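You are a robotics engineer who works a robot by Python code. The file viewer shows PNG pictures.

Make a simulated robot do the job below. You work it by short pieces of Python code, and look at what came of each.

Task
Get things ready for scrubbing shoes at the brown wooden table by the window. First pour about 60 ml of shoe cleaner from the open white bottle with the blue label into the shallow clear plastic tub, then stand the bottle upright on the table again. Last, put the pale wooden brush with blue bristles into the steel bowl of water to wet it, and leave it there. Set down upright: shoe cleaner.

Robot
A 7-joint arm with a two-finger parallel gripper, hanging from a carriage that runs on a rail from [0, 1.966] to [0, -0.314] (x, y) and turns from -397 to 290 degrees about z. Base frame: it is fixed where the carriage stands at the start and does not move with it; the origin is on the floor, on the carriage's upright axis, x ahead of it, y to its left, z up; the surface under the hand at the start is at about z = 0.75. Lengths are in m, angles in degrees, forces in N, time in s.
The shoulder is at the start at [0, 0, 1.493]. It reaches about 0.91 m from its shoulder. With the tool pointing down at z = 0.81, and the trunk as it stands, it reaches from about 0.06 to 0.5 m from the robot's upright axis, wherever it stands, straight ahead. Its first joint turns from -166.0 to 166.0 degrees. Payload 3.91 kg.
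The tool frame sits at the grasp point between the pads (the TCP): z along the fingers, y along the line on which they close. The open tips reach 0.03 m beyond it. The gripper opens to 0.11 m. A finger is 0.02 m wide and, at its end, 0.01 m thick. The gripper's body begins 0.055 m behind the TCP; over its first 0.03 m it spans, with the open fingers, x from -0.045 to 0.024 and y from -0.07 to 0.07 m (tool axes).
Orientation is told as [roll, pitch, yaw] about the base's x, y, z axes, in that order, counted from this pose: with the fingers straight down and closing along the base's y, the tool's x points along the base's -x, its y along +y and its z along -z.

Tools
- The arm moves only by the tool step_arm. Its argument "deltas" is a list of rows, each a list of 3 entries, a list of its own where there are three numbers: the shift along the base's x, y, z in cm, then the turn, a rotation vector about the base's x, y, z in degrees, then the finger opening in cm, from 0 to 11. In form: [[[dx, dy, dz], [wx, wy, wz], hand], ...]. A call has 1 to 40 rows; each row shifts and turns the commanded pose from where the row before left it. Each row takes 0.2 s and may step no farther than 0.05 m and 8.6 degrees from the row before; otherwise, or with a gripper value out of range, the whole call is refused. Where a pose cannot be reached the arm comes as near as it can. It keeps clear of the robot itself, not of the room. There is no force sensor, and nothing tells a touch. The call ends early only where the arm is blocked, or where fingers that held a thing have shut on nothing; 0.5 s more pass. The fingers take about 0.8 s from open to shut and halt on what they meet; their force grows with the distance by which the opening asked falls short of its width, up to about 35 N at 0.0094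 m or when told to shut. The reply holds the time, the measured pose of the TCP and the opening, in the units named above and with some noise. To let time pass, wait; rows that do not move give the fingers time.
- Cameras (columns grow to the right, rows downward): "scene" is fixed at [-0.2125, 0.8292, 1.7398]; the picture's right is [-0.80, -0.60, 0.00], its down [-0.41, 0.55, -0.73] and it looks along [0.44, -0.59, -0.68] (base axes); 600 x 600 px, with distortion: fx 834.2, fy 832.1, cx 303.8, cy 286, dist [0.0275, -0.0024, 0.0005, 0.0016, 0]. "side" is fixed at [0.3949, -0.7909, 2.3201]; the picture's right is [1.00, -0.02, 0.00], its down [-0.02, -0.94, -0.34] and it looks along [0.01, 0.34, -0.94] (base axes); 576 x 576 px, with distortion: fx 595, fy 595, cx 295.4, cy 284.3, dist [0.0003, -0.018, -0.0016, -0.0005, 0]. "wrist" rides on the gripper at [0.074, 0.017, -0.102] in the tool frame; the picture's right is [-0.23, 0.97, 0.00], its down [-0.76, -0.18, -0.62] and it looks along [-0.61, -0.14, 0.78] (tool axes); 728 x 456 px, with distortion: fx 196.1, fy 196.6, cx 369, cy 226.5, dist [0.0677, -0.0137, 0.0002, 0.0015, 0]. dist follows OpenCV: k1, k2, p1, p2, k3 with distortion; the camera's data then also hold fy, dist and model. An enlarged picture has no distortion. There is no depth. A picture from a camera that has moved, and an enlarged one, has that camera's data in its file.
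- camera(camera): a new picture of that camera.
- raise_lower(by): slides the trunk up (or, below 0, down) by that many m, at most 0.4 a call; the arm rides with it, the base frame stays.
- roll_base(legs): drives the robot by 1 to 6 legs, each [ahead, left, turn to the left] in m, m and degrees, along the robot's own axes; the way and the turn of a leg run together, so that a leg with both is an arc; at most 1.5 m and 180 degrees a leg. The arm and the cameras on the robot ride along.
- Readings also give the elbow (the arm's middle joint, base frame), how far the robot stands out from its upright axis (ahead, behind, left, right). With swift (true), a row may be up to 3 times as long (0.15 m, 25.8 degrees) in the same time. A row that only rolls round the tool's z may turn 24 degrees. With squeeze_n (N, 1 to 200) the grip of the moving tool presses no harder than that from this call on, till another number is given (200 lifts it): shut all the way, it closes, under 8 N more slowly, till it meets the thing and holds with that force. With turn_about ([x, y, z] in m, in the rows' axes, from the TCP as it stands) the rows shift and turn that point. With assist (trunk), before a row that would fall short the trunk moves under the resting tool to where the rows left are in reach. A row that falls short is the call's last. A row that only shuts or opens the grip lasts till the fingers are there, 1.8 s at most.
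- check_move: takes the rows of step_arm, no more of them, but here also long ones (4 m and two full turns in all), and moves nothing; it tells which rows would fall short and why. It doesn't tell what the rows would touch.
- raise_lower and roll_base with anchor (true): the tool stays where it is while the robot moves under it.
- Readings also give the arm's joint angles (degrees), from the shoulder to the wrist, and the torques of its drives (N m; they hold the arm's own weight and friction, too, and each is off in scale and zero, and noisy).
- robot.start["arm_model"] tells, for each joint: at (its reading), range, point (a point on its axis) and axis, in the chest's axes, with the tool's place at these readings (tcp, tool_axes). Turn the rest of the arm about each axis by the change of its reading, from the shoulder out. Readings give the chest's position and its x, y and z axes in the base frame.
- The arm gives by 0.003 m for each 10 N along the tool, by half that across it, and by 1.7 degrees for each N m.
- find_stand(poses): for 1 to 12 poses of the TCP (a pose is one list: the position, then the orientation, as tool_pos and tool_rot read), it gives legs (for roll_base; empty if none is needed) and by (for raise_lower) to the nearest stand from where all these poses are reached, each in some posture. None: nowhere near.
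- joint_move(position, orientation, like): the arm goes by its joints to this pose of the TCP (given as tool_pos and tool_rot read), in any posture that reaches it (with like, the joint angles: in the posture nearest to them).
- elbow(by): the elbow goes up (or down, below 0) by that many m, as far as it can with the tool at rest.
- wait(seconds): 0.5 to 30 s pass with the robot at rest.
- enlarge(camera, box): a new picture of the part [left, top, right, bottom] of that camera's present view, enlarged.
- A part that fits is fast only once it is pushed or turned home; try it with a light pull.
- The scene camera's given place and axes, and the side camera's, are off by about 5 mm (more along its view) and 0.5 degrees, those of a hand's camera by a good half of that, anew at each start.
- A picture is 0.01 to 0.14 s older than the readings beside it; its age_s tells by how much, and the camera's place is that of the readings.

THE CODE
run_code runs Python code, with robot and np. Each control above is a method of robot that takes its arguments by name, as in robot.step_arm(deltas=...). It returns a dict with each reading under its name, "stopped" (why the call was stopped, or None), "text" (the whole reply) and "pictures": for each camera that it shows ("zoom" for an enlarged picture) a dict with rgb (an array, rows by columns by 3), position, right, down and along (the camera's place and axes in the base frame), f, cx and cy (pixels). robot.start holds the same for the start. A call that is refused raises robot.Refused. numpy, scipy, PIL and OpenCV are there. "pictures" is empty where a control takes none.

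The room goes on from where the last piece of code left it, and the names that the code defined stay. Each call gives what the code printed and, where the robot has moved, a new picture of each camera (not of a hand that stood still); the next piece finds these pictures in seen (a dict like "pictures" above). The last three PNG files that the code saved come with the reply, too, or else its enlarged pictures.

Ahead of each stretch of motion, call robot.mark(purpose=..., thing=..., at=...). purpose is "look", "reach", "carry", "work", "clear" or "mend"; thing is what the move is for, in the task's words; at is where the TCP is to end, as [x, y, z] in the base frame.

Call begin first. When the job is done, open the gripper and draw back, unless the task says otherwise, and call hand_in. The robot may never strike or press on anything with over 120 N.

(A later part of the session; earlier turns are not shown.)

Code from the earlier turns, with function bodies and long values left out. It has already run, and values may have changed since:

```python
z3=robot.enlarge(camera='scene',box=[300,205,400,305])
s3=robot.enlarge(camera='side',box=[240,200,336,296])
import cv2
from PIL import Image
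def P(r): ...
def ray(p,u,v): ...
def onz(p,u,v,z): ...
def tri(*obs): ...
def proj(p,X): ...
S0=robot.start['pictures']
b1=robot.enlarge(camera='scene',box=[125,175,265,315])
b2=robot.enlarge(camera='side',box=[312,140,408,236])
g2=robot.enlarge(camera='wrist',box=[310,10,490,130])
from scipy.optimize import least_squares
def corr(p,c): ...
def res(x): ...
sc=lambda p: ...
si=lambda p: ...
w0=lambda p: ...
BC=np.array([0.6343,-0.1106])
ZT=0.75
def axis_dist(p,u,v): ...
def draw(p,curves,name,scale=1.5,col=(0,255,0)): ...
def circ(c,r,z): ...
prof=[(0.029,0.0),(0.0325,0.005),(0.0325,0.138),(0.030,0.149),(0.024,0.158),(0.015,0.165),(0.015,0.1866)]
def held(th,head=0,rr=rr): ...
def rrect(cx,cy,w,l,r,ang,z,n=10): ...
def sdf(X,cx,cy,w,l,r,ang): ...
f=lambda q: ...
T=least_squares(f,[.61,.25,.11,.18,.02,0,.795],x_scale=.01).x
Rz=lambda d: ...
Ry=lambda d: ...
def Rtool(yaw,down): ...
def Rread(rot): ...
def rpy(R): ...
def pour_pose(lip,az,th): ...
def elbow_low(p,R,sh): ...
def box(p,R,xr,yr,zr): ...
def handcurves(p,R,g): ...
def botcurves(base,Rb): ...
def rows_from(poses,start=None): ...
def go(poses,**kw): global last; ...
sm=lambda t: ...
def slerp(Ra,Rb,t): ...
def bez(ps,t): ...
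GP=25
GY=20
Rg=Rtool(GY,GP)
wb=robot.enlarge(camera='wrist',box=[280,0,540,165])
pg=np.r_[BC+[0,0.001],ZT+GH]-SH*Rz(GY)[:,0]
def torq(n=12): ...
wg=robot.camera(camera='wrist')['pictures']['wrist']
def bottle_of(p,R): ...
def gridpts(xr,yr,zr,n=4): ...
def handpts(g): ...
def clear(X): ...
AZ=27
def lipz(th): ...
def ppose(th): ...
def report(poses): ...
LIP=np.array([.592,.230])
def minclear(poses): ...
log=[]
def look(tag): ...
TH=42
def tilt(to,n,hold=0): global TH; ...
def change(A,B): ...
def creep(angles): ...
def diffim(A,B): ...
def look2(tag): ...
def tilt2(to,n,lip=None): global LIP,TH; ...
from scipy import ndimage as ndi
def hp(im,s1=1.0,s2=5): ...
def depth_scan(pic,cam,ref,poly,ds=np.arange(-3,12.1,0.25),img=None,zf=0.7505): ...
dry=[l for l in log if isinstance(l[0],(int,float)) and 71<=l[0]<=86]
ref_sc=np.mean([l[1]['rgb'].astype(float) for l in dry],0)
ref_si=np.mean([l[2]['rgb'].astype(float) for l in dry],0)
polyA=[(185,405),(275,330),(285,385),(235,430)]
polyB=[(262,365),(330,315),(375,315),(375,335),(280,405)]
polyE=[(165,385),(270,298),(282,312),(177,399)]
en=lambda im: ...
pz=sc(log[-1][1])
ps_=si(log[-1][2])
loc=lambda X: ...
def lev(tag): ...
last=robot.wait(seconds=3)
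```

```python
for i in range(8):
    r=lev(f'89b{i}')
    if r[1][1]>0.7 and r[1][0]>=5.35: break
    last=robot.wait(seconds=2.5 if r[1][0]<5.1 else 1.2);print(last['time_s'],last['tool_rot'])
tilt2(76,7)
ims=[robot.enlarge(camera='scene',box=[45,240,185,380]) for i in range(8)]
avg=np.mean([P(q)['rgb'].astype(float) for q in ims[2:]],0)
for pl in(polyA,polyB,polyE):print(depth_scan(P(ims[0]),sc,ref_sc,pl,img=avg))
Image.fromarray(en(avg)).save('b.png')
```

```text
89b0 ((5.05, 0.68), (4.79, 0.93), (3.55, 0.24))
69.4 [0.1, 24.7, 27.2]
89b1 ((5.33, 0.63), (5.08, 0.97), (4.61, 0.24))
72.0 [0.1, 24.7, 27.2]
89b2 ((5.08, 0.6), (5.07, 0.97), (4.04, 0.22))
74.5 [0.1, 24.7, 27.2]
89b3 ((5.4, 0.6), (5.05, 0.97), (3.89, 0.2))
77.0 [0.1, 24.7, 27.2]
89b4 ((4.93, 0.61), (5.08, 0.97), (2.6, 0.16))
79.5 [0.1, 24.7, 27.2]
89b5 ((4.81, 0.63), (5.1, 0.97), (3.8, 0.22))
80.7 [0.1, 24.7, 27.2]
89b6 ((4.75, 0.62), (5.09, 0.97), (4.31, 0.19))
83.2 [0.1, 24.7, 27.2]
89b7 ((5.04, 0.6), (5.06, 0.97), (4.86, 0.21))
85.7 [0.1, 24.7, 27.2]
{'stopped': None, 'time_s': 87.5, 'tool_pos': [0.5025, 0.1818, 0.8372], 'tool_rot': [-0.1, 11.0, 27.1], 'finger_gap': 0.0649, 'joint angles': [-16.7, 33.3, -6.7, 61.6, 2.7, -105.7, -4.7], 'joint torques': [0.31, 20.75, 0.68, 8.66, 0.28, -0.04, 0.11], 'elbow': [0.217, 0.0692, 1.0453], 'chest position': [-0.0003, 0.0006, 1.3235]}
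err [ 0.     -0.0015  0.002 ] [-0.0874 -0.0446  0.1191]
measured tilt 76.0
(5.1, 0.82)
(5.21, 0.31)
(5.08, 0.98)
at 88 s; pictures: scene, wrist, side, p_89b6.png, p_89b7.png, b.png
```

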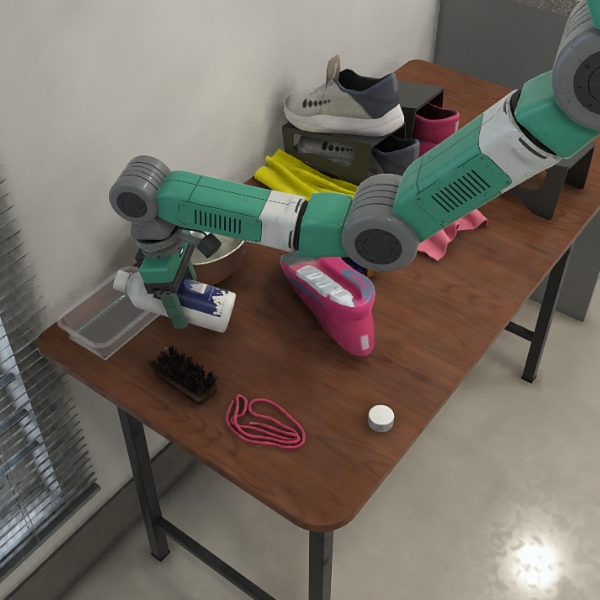

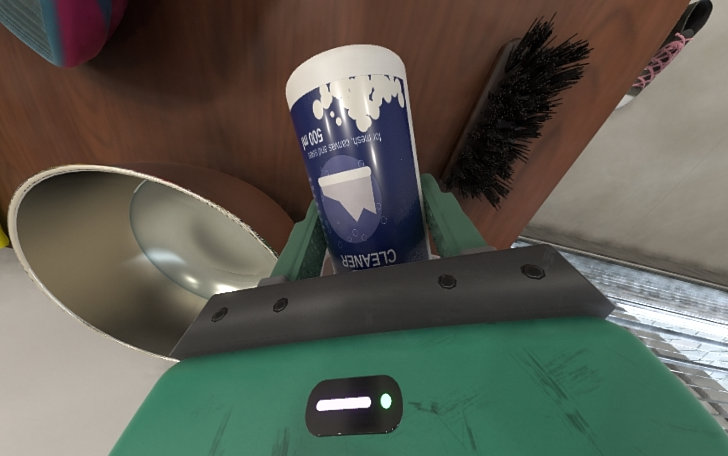

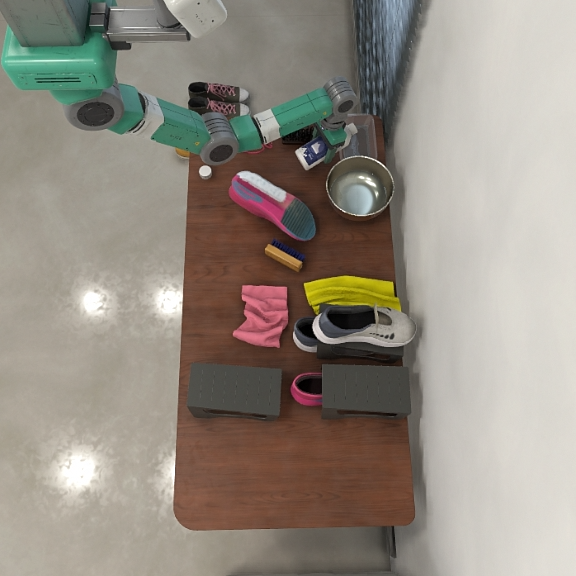

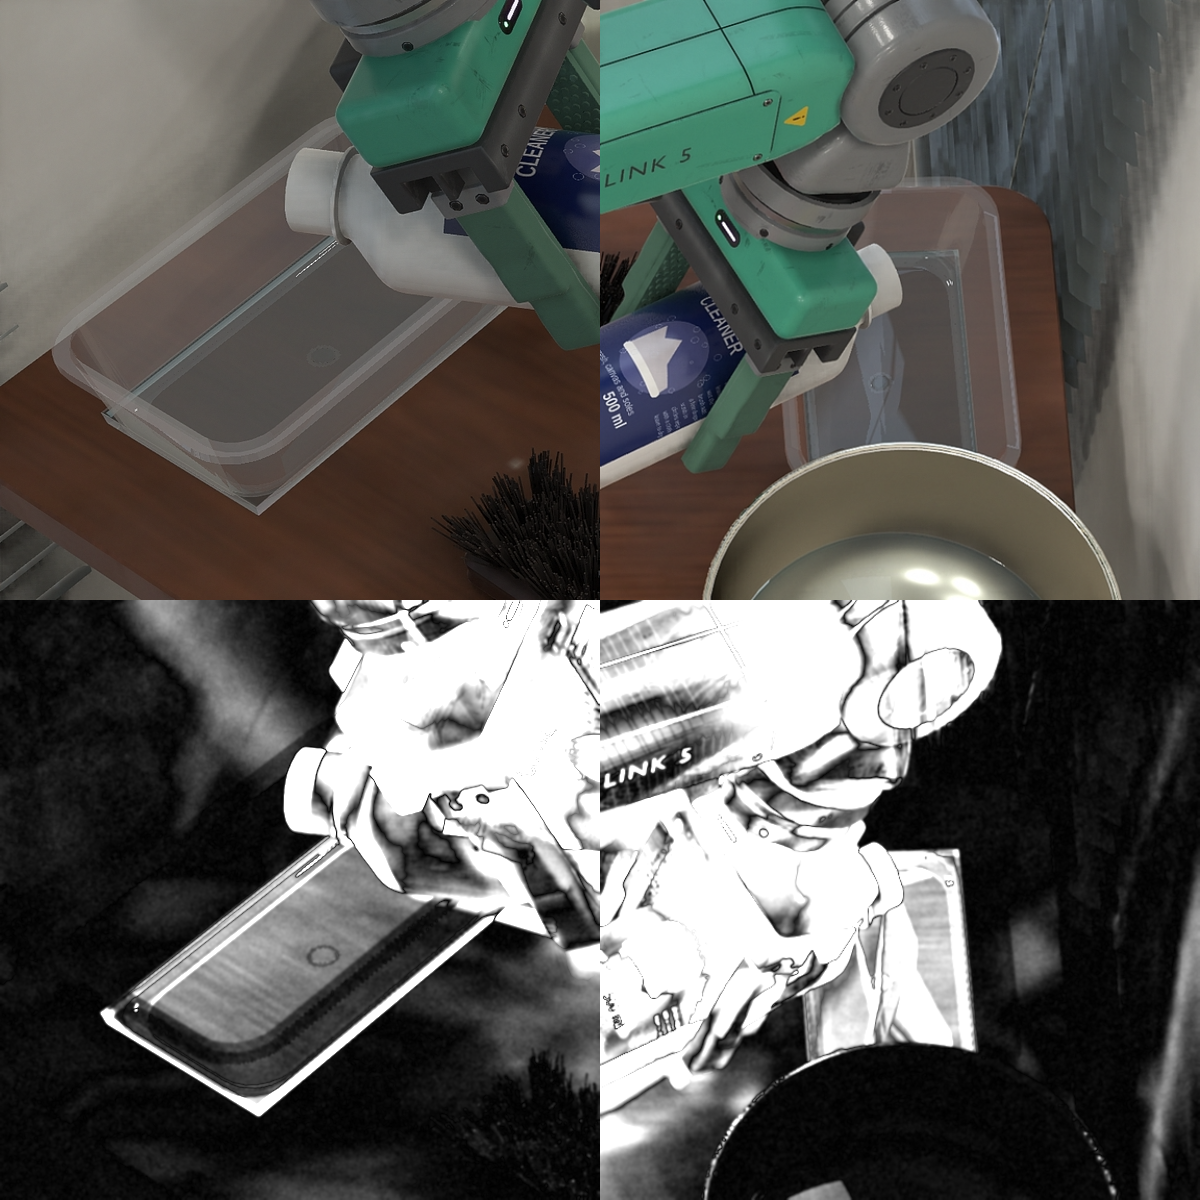

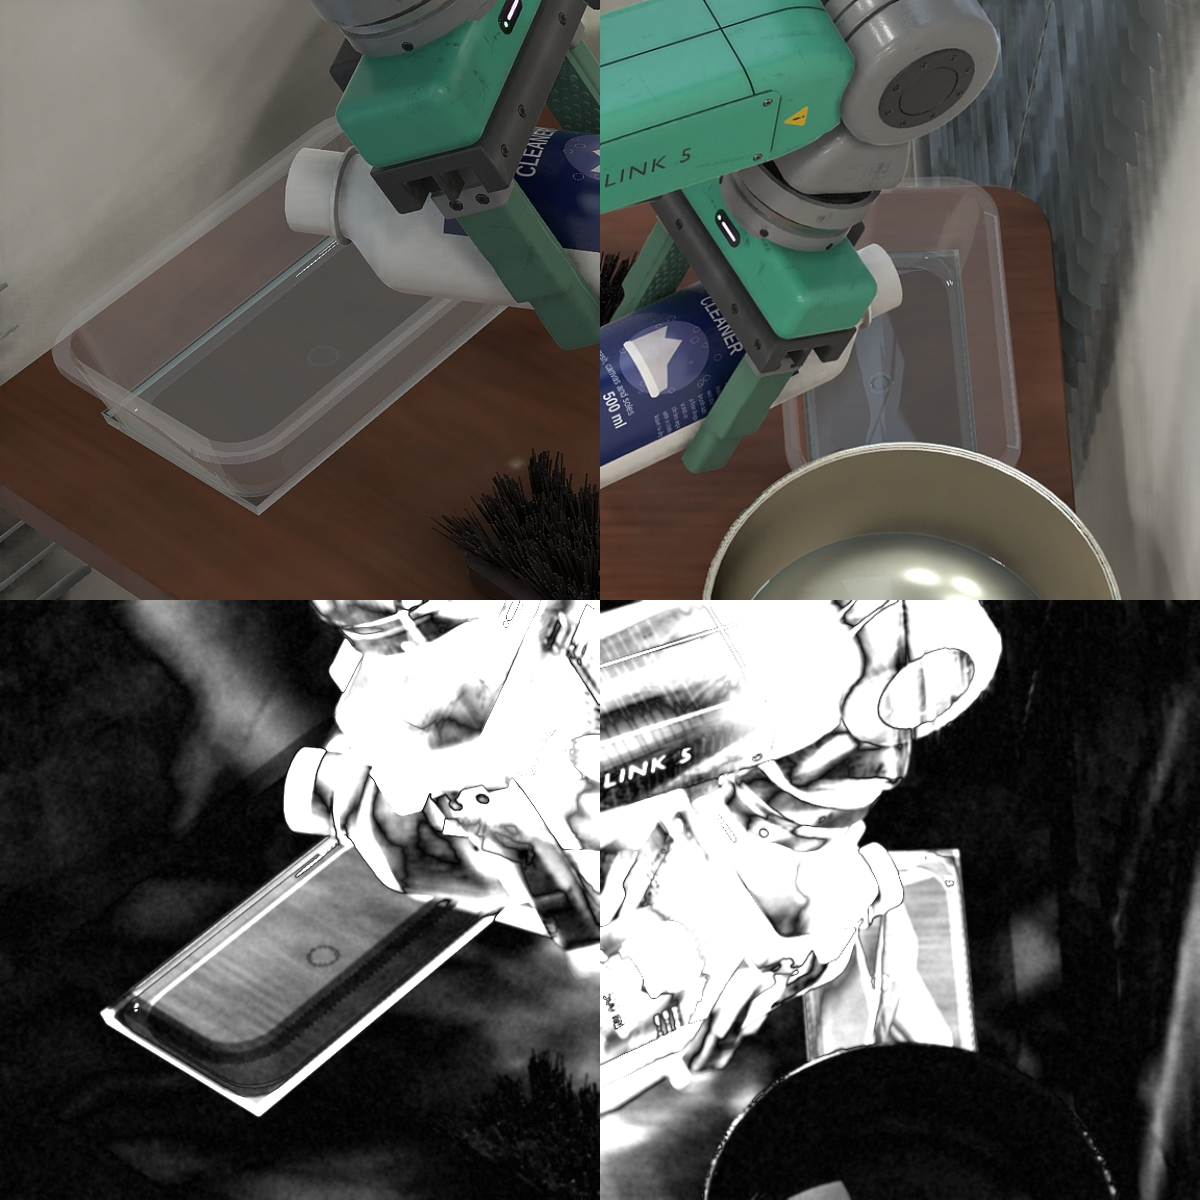

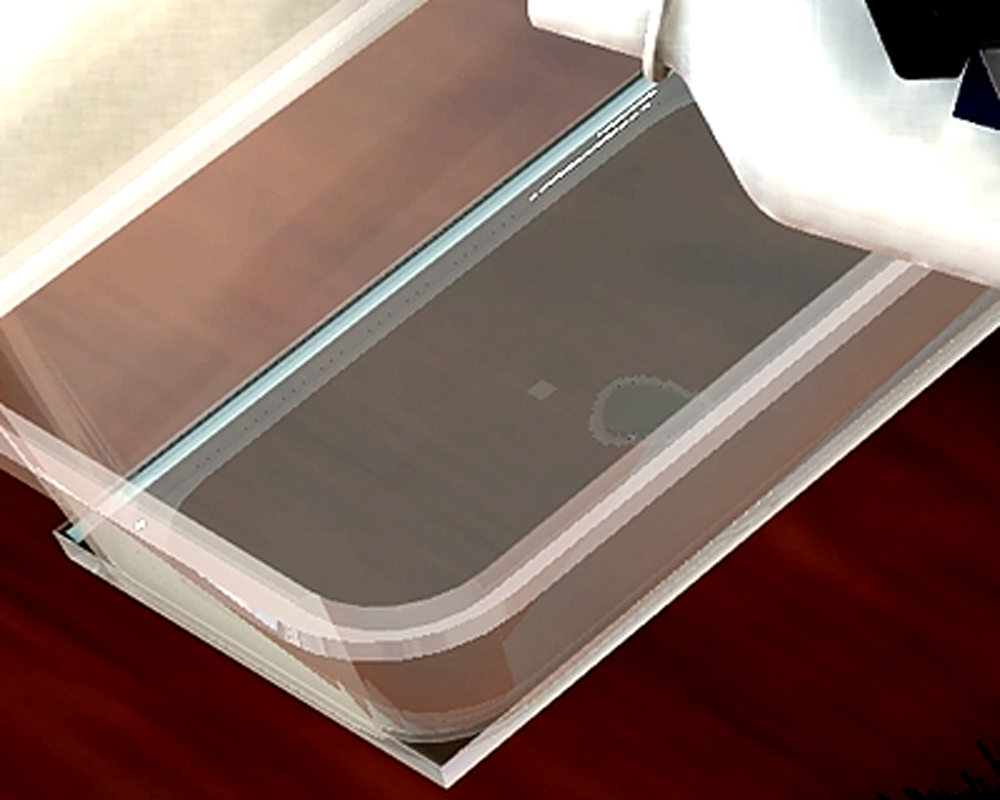

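```python
qs=[robot.enlarge(camera='scene',box=[62,315,122,375]) for i in range(8)]
av=np.mean([P(q)['rgb'].astype(float) for q in qs],0)
Image.fromarray(cv2.resize(np.clip((av-35)*2.6,0,255).astype(np.uint8),None,fx=2,fy=2,interpolation=cv2.INTER_CUBIC)).save('a.png')
qi=[robot.enlarge(camera='side',box=[330,115,380,165]) for i in range(6)]
av2=np.mean([P(q)['rgb'].astype(float) for q in qi],0)
Image.fromarray(cv2.resize(np.clip((av2-35)*2.6,0,255).astype(np.uint8),None,fx=2,fy=2,interpolation=cv2.INTER_CUBIC)).save('b.png')
pz=sc(ims[0])
for nm,(u,v),z in (('near bottom',(446,787),.751),('near top',(444,766),.756),('left top',(54,535),.756),('left bottom',(68,559),.751),('far edge',(640,75),.756)):
    print(nm,loc(onz(pz,80+(u+.5)/2.5-.5,200+(v+.5)/2.5-.5,z)))
```

```text
near bottom [-0.0383  0.0713]
near top [-0.039   0.0713]
left top [0.0431 0.0714]
left bottom [0.0419 0.0709]
far edge [ 0.0415 -0.0533]
at 88 s; pictures: a.png, b.png
```

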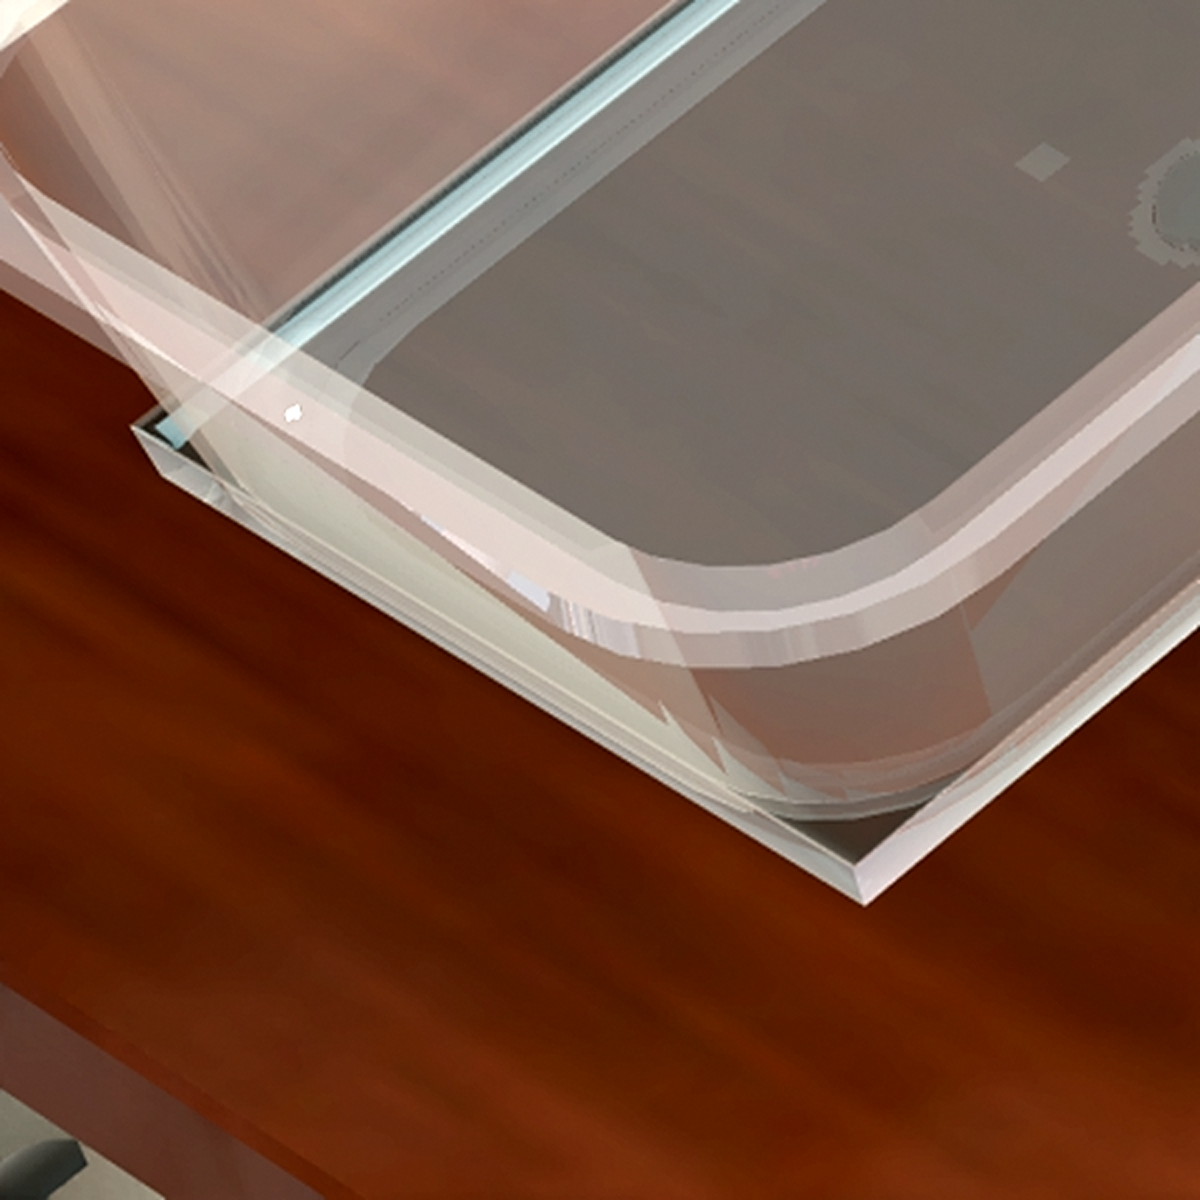

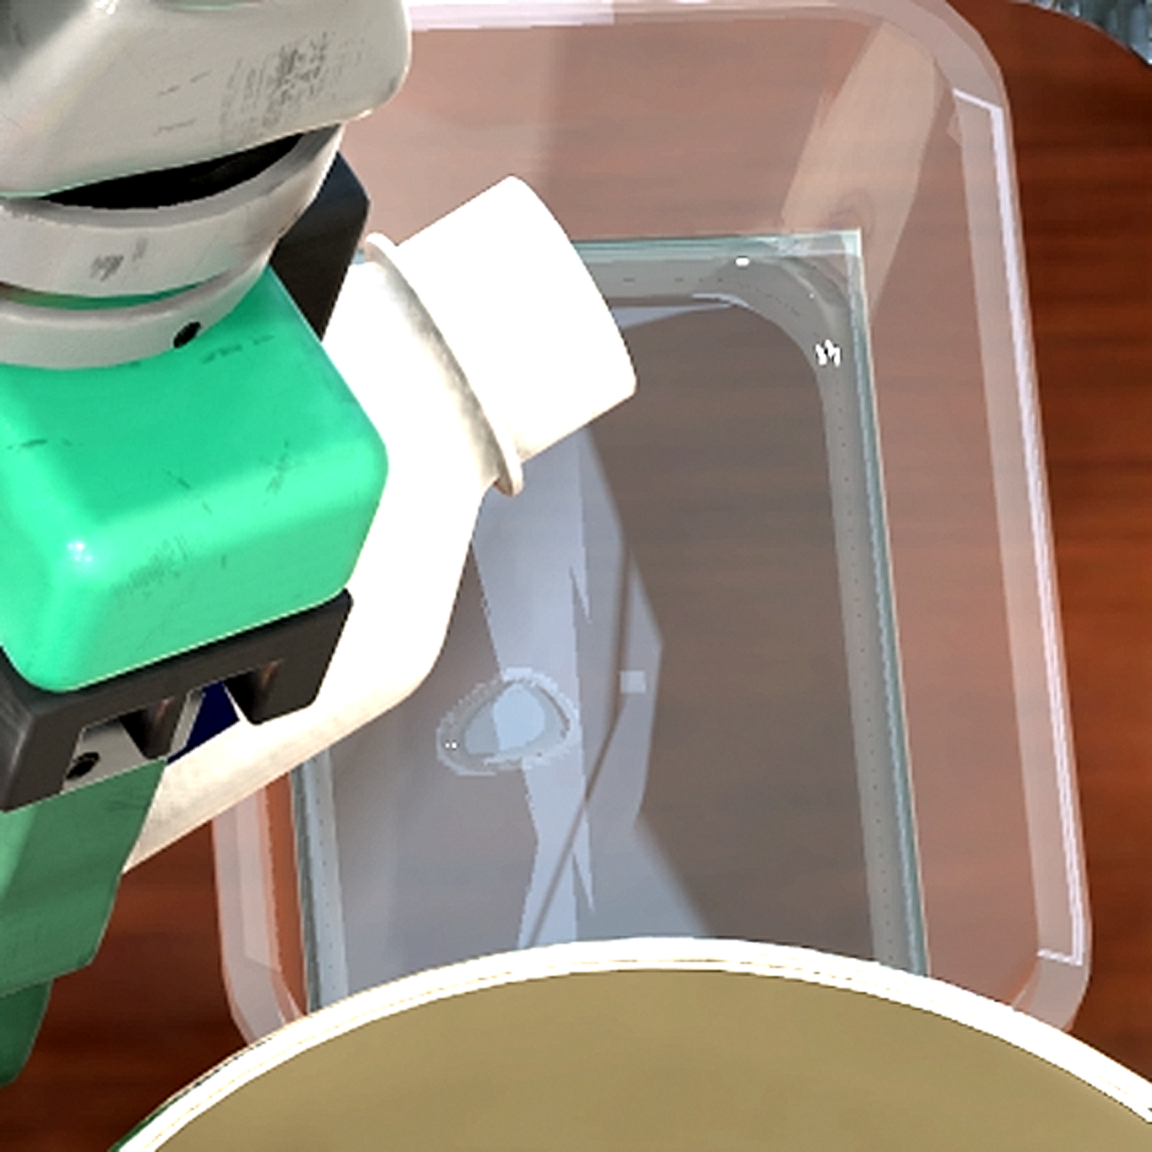

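```python
pe=ppose(42)[0]
pset=pg+[0,-0.001,-0.0003]
ctrl=[pe,pe+[0.005,0.003,.08],[.50,.12,1.03],[.57,-.09,1.01],pset+[0,-.005,.16],pset]
path=[np.r_[ppose(th)[0],AZ,th] for th in np.linspace(76,42,35)]
for s in np.linspace(0,1,101)[1:]: path.append(np.r_[bez(ctrl,s),AZ+(GY-AZ)*s,42*(1-min(s/.55,1))**2])
path=np.array(path)
def resample(path,w,n,smooth=0):
    d=np.r_[0,np.cumsum(np.linalg.norm(np.diff(path,axis=0)*w,axis=1))];d/=d[-1]
    u=np.linspace(0,1,401);q=np.stack([np.interp(u,d,c) for c in path.T],1)
    if smooth:
        pad=np.vstack([2*q[0]-q[60:0:-1],q,2*q[-1]-q[-2:-62:-1]]);q=ndi.gaussian_filter1d(pad,smooth,axis=0)[60:-60]
    return np.stack([np.interp(sm(np.arange(1,n+1)/n),u,c) for c in q.T],1)
q=resample(path,np.array([1,1,1,.002,.0025]),30,8)
back=[(r[:3],Rtool(r[3],GP+r[4]),0.0) for r in q]
mc=minclear(back[:-3]);print(mc,q[-4:]);assert mc['bowl']>0.014 and mc['tub']>0.006 and mc['bbrush']>0.006
robot.mark(purpose='carry',thing='white bottle of shoe cleaner',at=[float(v) for v in pset])
go(back)
e1=robot.enlarge(camera='scene',box=[190,110,310,230]);draw(sc(e1),[circ(BC,r,ZT+z) for r,z in prof],'a.png')
```

```text
{'bowl': 0.02, 'tub': 0.011, 'bbrush': 0.008, 'shoe': 0.018, 'table': 0.017} [[ 0.6273 -0.1133  0.8463 20.1637  0.    ]
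 [ 0.6275 -0.1131  0.8367 20.0737  0.    ]
 [ 0.6277 -0.113   0.8307 20.0188  0.    ]
 [ 0.6277 -0.113   0.8287 20.      0.    ]]
{'stopped': None, 'time_s': 94.0, 'tool_pos': [0.6273, -0.1127, 0.8304], 'tool_rot': [0.1, -64.8, 19.9], 'finger_gap': 0.0649, 'joint angles': [11.6, 19.0, 14.5, 64.2, 57.2, -46.3, -75.2], 'joint torques': [-0.68, 17.26, -0.39, 9.65, 1.14, 0.46, 0.21], 'elbow': [0.1445, -0.0361, 0.9991], 'chest position': [-0.0003, 0.0007, 1.3235]}
err [-0.0004  0.0003  0.0017] [-0.0284  0.2025 -0.0094]
at 94 s; pictures: scene, wrist, side, a.png
```

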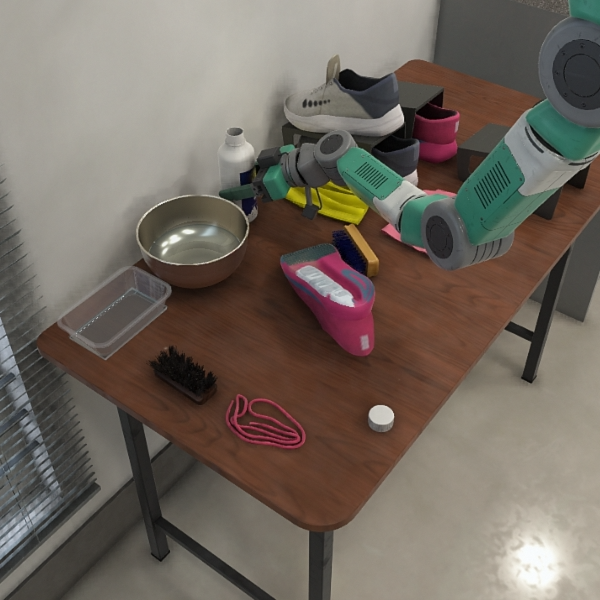

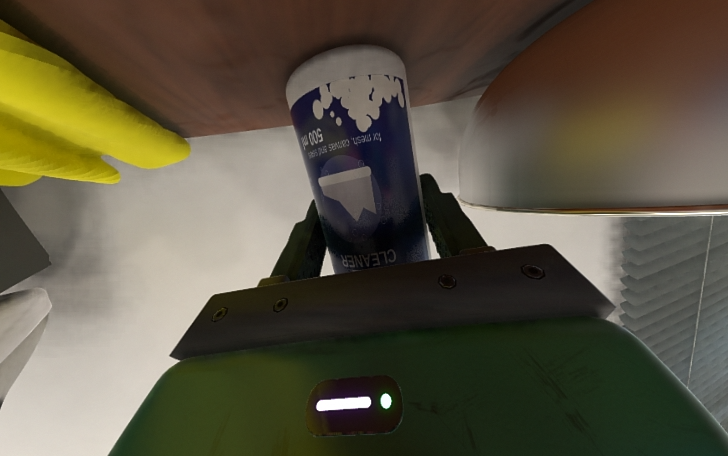

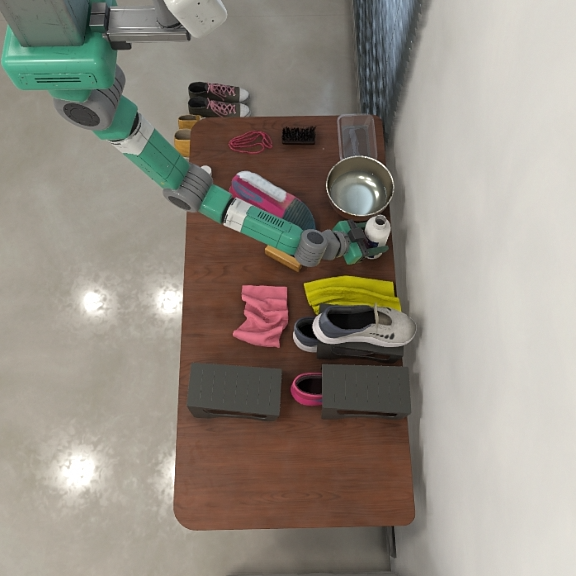

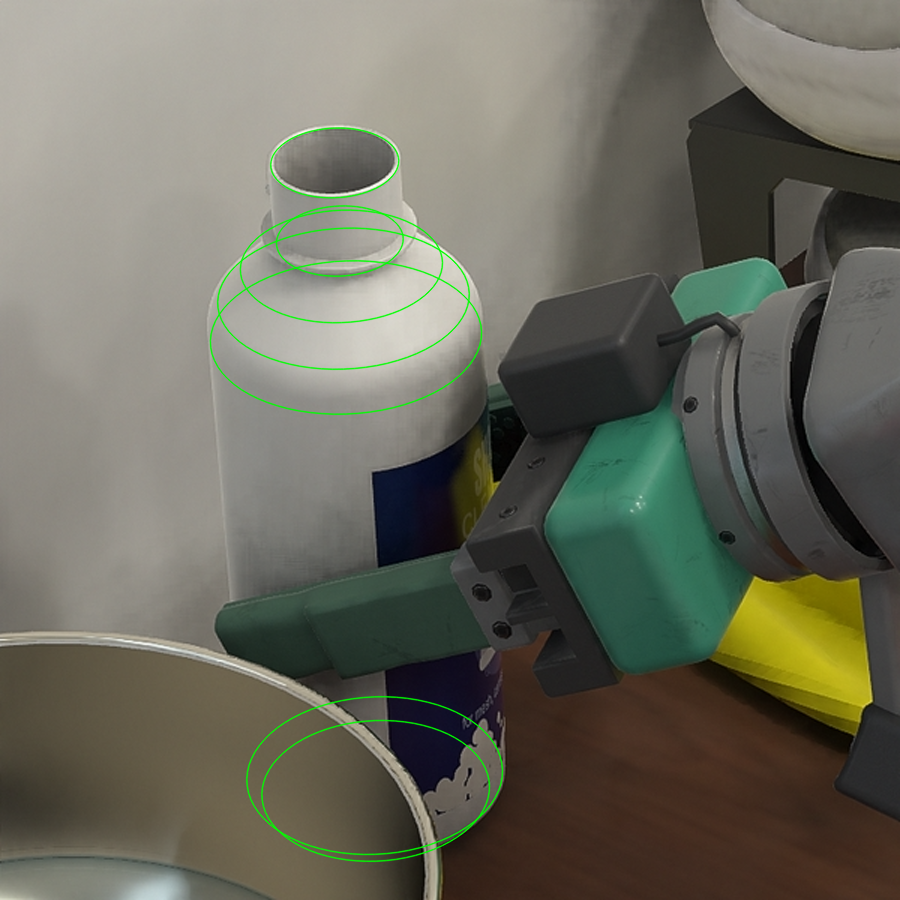

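```python
# brush box fit
def bbox(c,ang,L,y0,y1,z0,z1): return box(np.r_[c,0],Rz(ang),(-L/2,L/2),(y0,y1),(z0,z1))
for z in(.785,.79):
    print(z,[onz(w0(g2),u,v,z)[:2] for u,v in((358,38),(411,57),(299,399),(253,382),(463,105),(352,407))])
print(tri((w0(g2),298,399),(w0(wb),318,405),(si(s3),373,375),(sc(z3),264,124)))
print(tri((w0(g2),409,56),(si(s3),171,264),(sc(z3),412,345)))
print(tri((w0(g2),464,105),(w0(wb),549,47),(si(s3),205,230)))
# water
wl=[(sc(b1),[(103,325),(125,285),(200,235),(320,210),(420,230),(490,288)]),(si(b2),[(107,330),(135,250),(275,182),(370,210),(446,330),(435,385)])]
f=lambda q:[(np.linalg.norm(onz(p,u,v,q[0])[:2]-[.6007,.0488])-q[1])*1000 for p,l in wl for u,v in l]
Wt=least_squares(f,[.79,.085]).x;print('water',Wt,np.round(f(Wt),1))
cs=bbox([.379,-.1425],-30.5,.108,-.009,.009,.75,.788)+bbox([.379,-.1425],-30.5,.1,.009,.031,.75,.788)
Image.fromarray(np.hstack([draw(sc(z3),cs,None,1),cv2.resize(draw(si(s3),cs,None,1),(600,600))])).save('a.png')
Image.fromarray(np.hstack([draw(w0(g2),cs,None,1),draw(w0(wb),cs,None,1)])).save('b.png')
```

```text
0.785 [array([ 0.3278, -0.1197]), array([ 0.3367, -0.1026]), array([ 0.4315, -0.1602]), array([ 0.4207, -0.1779]), array([ 0.3533, -0.0859]), array([ 0.4397, -0.1386])]
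0.79 [array([ 0.3283, -0.1203]), array([ 0.337 , -0.1034]), array([ 0.4305, -0.1603]), array([ 0.4199, -0.1777]), array([ 0.3534, -0.0869]), array([ 0.4387, -0.139 ])]
(array([ 0.4305, -0.1616,  0.7882]), [0.001, 0.0019, 0.0019, 0.0012])
(array([ 0.3378, -0.1045,  0.7893]), [0.0013, 0.001, 0.0009])
(array([ 0.3535, -0.0848,  0.7819]), [0.0001, 0.0006, 0.0007])
water [0.7815 0.082 ] [ 1.   1.5 -0.1  0.1 -0.8 -0.7  0.7 -1.2 -0.1 -0.1  0.3 -0.6]
at 94 s; pictures: a.png, b.png
```

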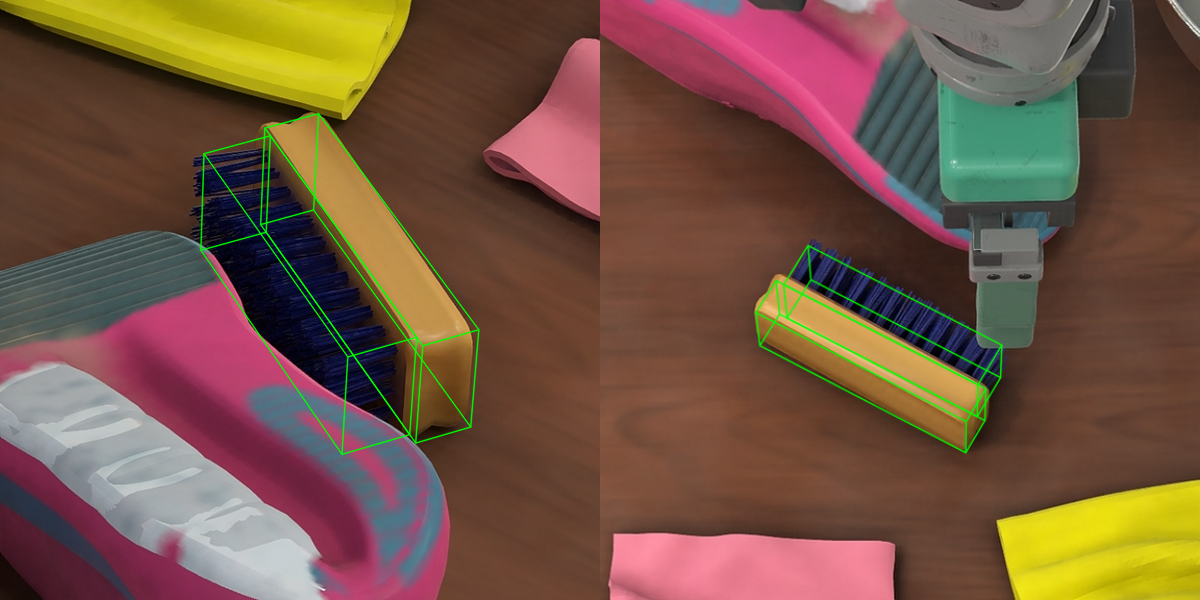

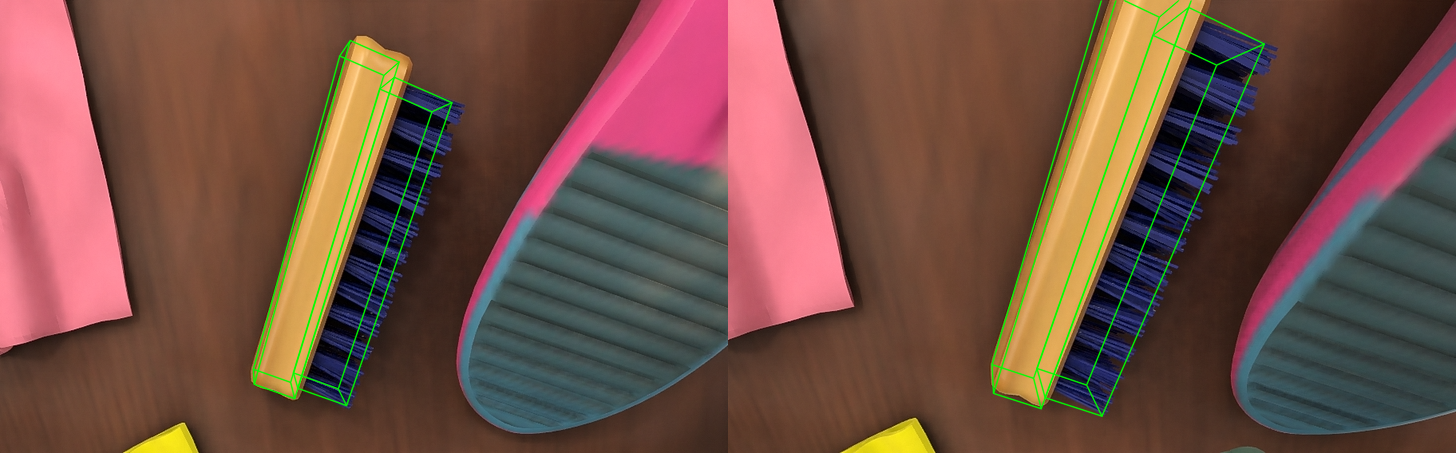

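```python
BA=-31.5;BRC=np.array([.379,-.1405])+0.011*Rz(BA)[:2,1]
bl=lambda X:Rz(-BA)@(X-np.r_[BRC,0])
print('pink/blue border',bl(tri((w0(g2),527,213),(w0(wb),640,196),(si(s3),274,176))[0]))
print('tread corner',bl(np.array([0.3742,-0.0564,0.8281])))
sil={'g2':(w0(g2),[(640,2),(600,75),(560,135),(520,200),(490,255),(468,305),(457,360),(465,400),(490,424),(525,433)]),
     'wb':(w0(wb),[(726,5),(660,105),(590,195),(545,258),(515,320),(503,380),(515,418),(560,434)]),
     's3':(si(s3),[(5,40),(80,85),(160,118),(220,155),(270,198),(320,230),(352,241)])}
im=np.full((700,1100,3),255,np.uint8)
toP=lambda q:(int(550+q[0]*5000),int(550-q[1]*5000))
for z in(.80,.815,.83):
    print('z',z)
    for k,(p,l) in sil.items():
        Q=np.array([bl(onz(p,u,v,z)) for u,v in l]);o=np.argsort(Q[:,0]);print(k,np.interp([-.04,-.02,0,.02,.04],Q[o,0],Q[o,1]))
print('bristle tips',[bl(onz(w0(wb),u,v,.783))[:2] for u,v in((549,47),(513,130),(475,210),(450,268),(420,318),(382,402))])
print('back',[bl(onz(w0(wb),u,v,.785))[:2] for u,v in((392,3),(330,200),(268,370))],[bl(onz(w0(wb),u,v,.752))[:2] for u,v in((380,3),(315,200),(263,360))])
```

```text
pink/blue border [-0.0284  0.0517  0.8136]
tread corner [-0.048   0.0582  0.8281]
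z 0.8
g2 [0.0528 0.0495 0.0485 0.0531 0.0771]
wb [0.0492 0.0449 0.0439 0.0496 0.062 ]
s3 [0.0489 0.0454 0.0437 0.0462 0.0462]
z 0.815
g2 [0.0491 0.0458 0.0447 0.0498 0.0722]
wb [0.0427 0.0383 0.0372 0.0431 0.0539]
s3 [0.0438 0.0397 0.038  0.0403 0.0403]
z 0.83
g2 [0.0455 0.0421 0.041  0.0466 0.0672]
wb [0.0362 0.0317 0.0304 0.0379 0.0458]
s3 [0.0387 0.0341 0.0324 0.0338 0.0343]
bristle tips [array([-0.0512,  0.0226]), array([-0.0338,  0.0233]), array([-0.0143,  0.023 ]), array([0.0014, 0.0235]), array([0.0172, 0.0214]), array([0.0463, 0.0215])]
back [array([-0.045 , -0.0208]), array([-0.0028, -0.0201]), array([ 0.0483, -0.022 ])] [array([-0.0505, -0.0205]), array([-0.0012, -0.0212]), array([ 0.0533, -0.0216])]
at 94 s; pictures: none, as the robot has not moved
```

```python
pl=pset+[0,0,-0.0012];pback=pl-0.085*Rg[:,2]+[0,0,.008]
robot.mark(purpose='clear',thing='white bottle of shoe cleaner',at=[float(v) for v in pback])
ps=[(pl,Rg,0.0),(pl,Rg,0.086)]+[(pl+(pback-pl)*sm(t),Rg,0.086) for t in np.arange(1,6)/5]
go(ps)
pb=np.r_[BRC,.793];Rbr=Rtool(BA,90);pa=np.r_[BRC,.862]
robot.mark(purpose='reach',thing='pale wooden brush with blue bristles',at=[float(v) for v in pb])
n=16
ps=[]
for t in np.arange(1,n+1)/n:
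    s=sm(t);ps.append((bez([pback,pback-0.06*Rg[:,2],pa+[0.01,0,.07],pa],s),Rtool(GY+(BA-GY)*s,GP+(90-GP)*s),0.086-0.03*t))
c=robot.check_move(deltas=rows_from(ps))['text'];print(c,[round(float((handpts(g)@R.T+p)[:,2].min()),3) for p,R,g in ps])
assert 'every row is in reach' in c
go(ps)
pt=np.array(last['tool_pos']);Rt=Rread(last['tool_rot'])
wv=robot.enlarge(camera='wrist',box=[200,0,600,250])
draw(wv,handcurves(pb,Rbr,.056)[8:16]+handcurves(pt,Rt,.056)[8:16]+bbox(BRC,BA,.11,-.021,.0225,.75,.789),'a.png',2)
```

```text
{'stopped': None, 'time_s': 95.9, 'tool_pos': [0.5547, -0.1413, 0.8725], 'tool_rot': [0.1, -64.7, 19.9], 'finger_gap': 0.0858, 'joint angles': [14.3, 8.0, 16.0, 86.0, 54.2, -56.7, -66.7], 'joint torques': [-0.07, 12.98, -0.36, 8.78, 1.11, 0.48, 0.12], 'elbow': [0.0829, -0.0301, 0.976], 'chest position': [-0.0002, 0.0007, 1.3235]}
err [-0.0006 -0.002   0.0011] [-0.0624  0.2965 -0.0095]
every row is in reach [0.823, 0.831, 0.842, 0.857, 0.862, 0.866, 0.87, 0.872, 0.872, 0.869, 0.864, 0.856, 0.848, 0.84, 0.834, 0.832]
{'stopped': None, 'time_s': 99.9, 'tool_pos': [0.3847, -0.1326, 0.8629], 'tool_rot': [0.0, 0.1, -31.5], 'finger_gap': 0.0548, 'joint angles': [8.1, 5.9, 11.7, 106.4, -1.2, -112.3, 11.3], 'joint torques': [-0.78, 11.29, -0.12, 8.01, 0.27, 0.2, 0.21], 'elbow': [0.0717, -0.0184, 0.9727], 'chest position': [-0.0001, 0.0007, 1.3235]}
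err [-0.     -0.0015  0.0009] [0.0522 0.0853 0.    ]
at 100 s; pictures: scene, wrist, side, a.png
```

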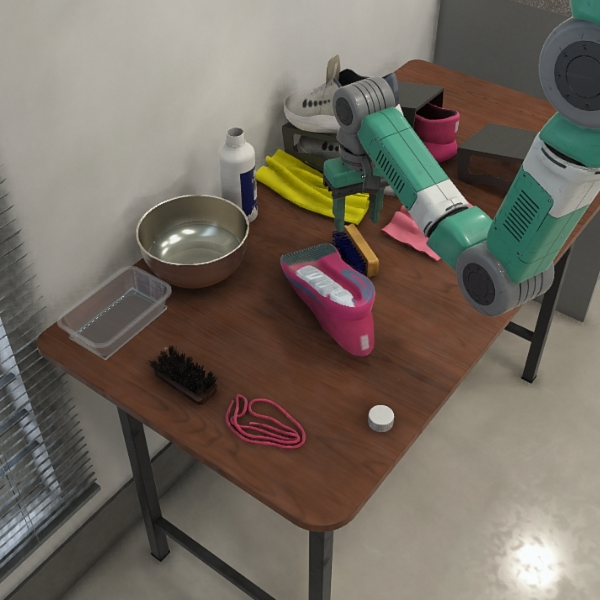

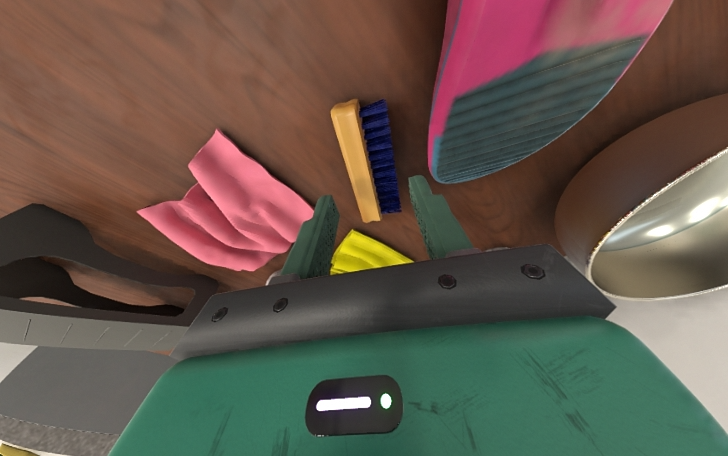

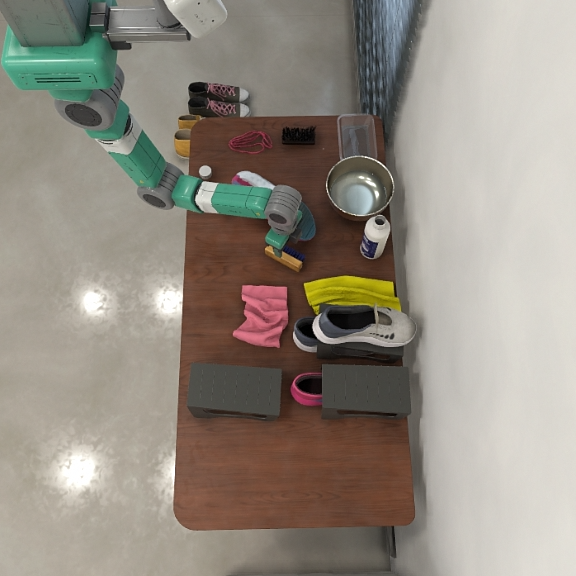

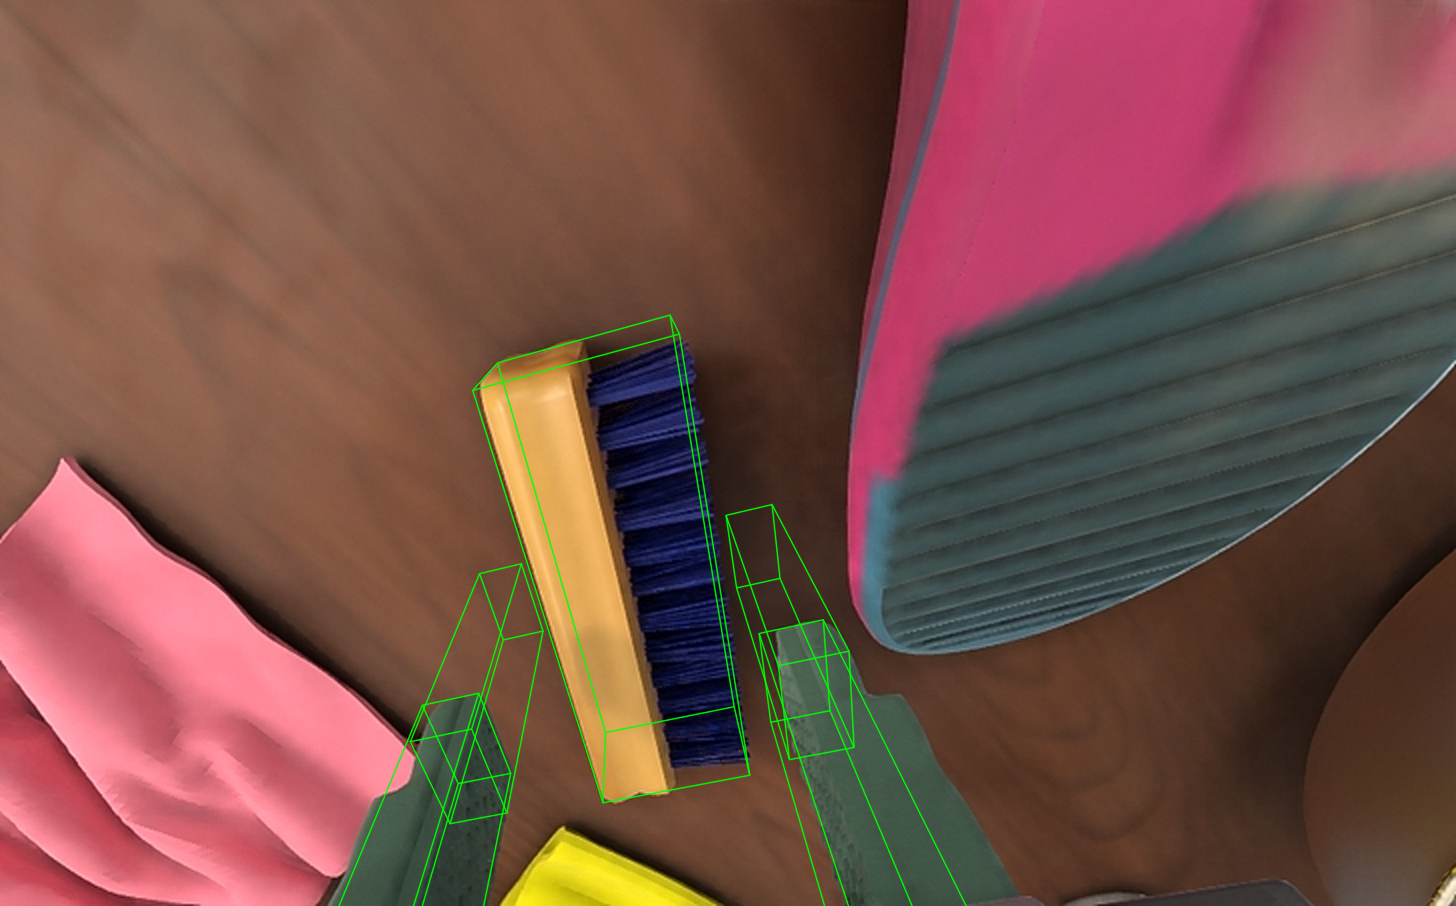

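```python
sh_=[bl(onz(wv,u,v,.812))[:2] for u,v in((862,330),(850,470),(848,540),(852,590),(868,632))];print(sh_)
o,d=ray(wv,902,696);o=Rt.T@(o-pt);d=Rt.T@d;st=o+d*(0.01-o[0])/d[0];print('finger step',st)
off=bl(pt)[1];print('room',min(s[1] for s in sh_)-st[1]-off)
if min(s[1] for s in sh_)-st[1]-off>0.002:
    go([(pa+(pb-pa)*sm(t),Rbr,0.056) for t in np.arange(1,7)/6])
    if np.linalg.norm(np.array(last['tool_pos'])-pb)<0.003:
        go([(pb,Rbr,0.0)],squeeze_n=12)
    wv2=robot.enlarge(camera='wrist',box=[200,50,600,300])
```

```text
[array([0.057 , 0.2393]), array([0.1644, 0.2932]), array([0.2518, 0.3394]), array([0.3409, 0.3906]), array([0.4462, 0.4617])]
finger step [ 0.01    0.07   -0.0902]
room 0.17066439005428646
{'stopped': None, 'time_s': 101.5, 'tool_pos': [0.3833, -0.1309, 0.7956], 'tool_rot': [0.1, 0.1, -31.3], 'finger_gap': 0.0548, 'joint angles': [7.9, 3.9, 11.7, 97.2, -0.7, -101.2, 11.8], 'joint torques': [-0.34, 10.89, 0.0, 8.52, 0.29, 0.24, 0.16], 'elbow': [0.0576, -0.0138, 0.9709], 'chest position': [-0.0001, 0.0007, 1.3235]}
err [-0.0014  0.0002  0.0026] [0.1375 0.0333 0.1999]
{'stopped': None, 'time_s': 102.7, 'tool_pos': [0.3833, -0.1308, 0.7957], 'tool_rot': [0.1, 0.0, -31.3], 'finger_gap': 0.0435, 'joint angles': [7.9, 3.9, 11.7, 97.2, -0.7, -101.2, 11.8], 'joint torques': [-0.32, 11.22, -0.12, 8.12, 0.16, 0.1, 0.17], 'elbow': [0.0576, -0.0138, 0.9709], 'chest position': [-0.0001, 0.0007, 1.3235]}
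err [-0.0014  0.0003  0.0027] [ 0.0854 -0.0521  0.2   ]
at 103 s; pictures: scene, wrist, side, 186_zoom.png
```

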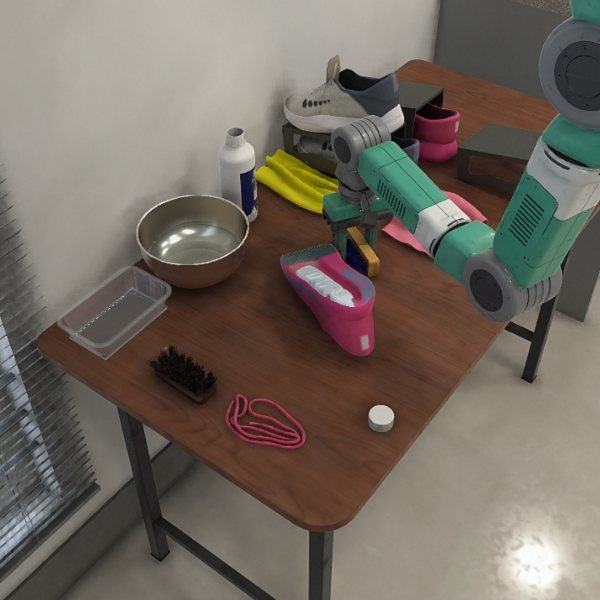

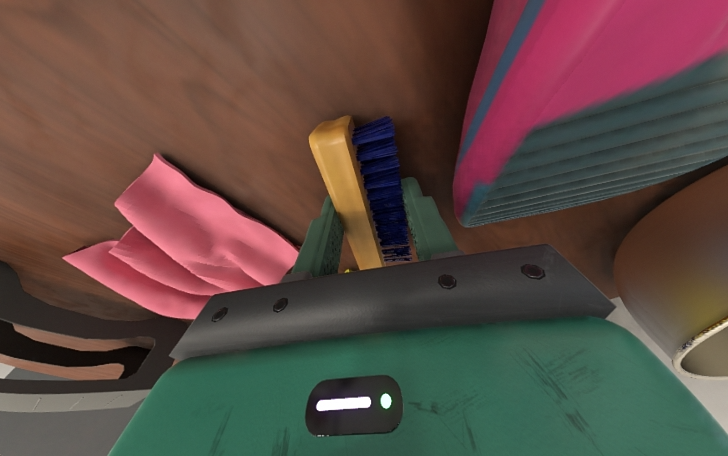

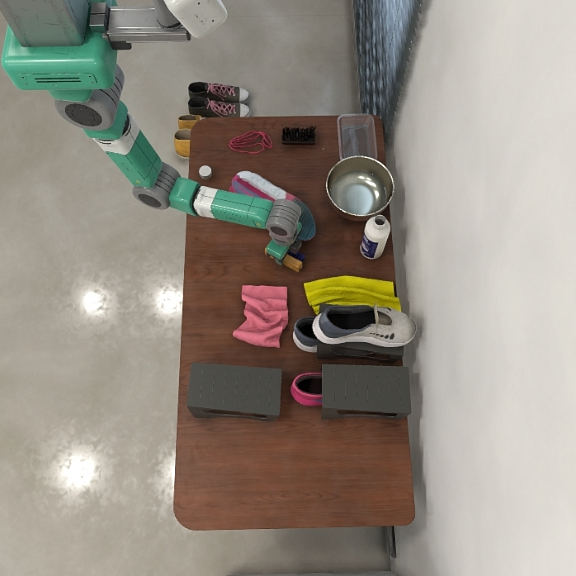

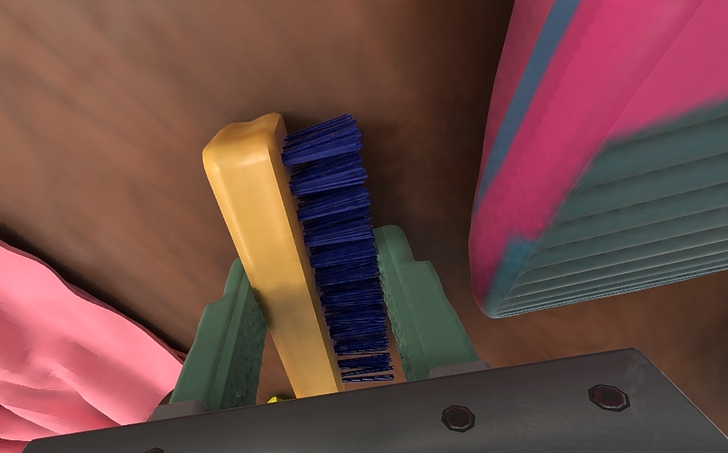

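```python
d=diffim(seen['scene']['rgb'],S0['scene']['rgb']);Image.fromarray(cv2.resize(np.clip(d*6,0,255).astype(np.uint8),None,fx=1.5,fy=1.5)).save('c.png')
def bowlprof(r0,hc,R=.095):
    t=np.linspace(0,np.pi/2,14);return np.c_[r0+(R-r0)*np.sin(t),.75+hc*(1-np.cos(t))]
obs=[(wg,[(460,160),(467,120),(485,86),(515,53),(560,21)]),(sc(b1),[(100,390),(150,440),(220,477),(295,486),(380,468),(450,425),(500,365)]),(si(b2),[(130,408),(200,466),(280,485)])]
def fres(q):
    t=np.linspace(0,np.pi/2,200);pr=np.c_[q[0]+(.095-q[0])*np.sin(t),.75+q[1]*(1-np.cos(t))];out=[]
    for p,l in obs:
        for u,v in l:
            o,dd=ray(p,u,v);t0=(np.array([.6,.049,.78])-o)@dd;X=o+np.outer(t0+np.linspace(-.1,.1,400),dd)
            r=np.hypot(X[:,0]-.6007,X[:,1]-.0488);z=X[:,2]-.75
            out.append((np.hypot(np.maximum(r-q[0],0)/(.095-q[0]),np.maximum(1-z/q[1],0)).min()-1)*50)
    return out
qb=least_squares(fres,[.045,.08],x_scale=.01,diff_step=1e-3).x;print(qb,np.round(fres(qb),1));print(bowlprof(*qb))
cs=[circ([.6007,.0488],r,z) for r,z in bowlprof(*qb)]
draw(wg,cs,'a.png',1.5);draw(sc(b1),cs,'b.png',1.2)
```

```text
[0.0441 0.087 ] [-2.3  0.4  0.6  0.2 -0.7  0.5 -0.   0.2 -0.1 -0.6 -0.6  0.5  0.2  0.6  0.8]
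[[0.0441 0.75  ]
 [0.0502 0.7506]
 [0.0563 0.7525]
 [0.0621 0.7557]
 [0.0678 0.76  ]
 [0.073  0.7654]
 [0.0779 0.7719]
 [0.0822 0.7793]
 [0.086  0.7876]
 [0.0892 0.7966]
 [0.0917 0.8061]
 [0.0935 0.8162]
 [0.0946 0.8265]
 [0.095  0.837 ]]
at 103 s; pictures: c.png, a.png, b.png
```

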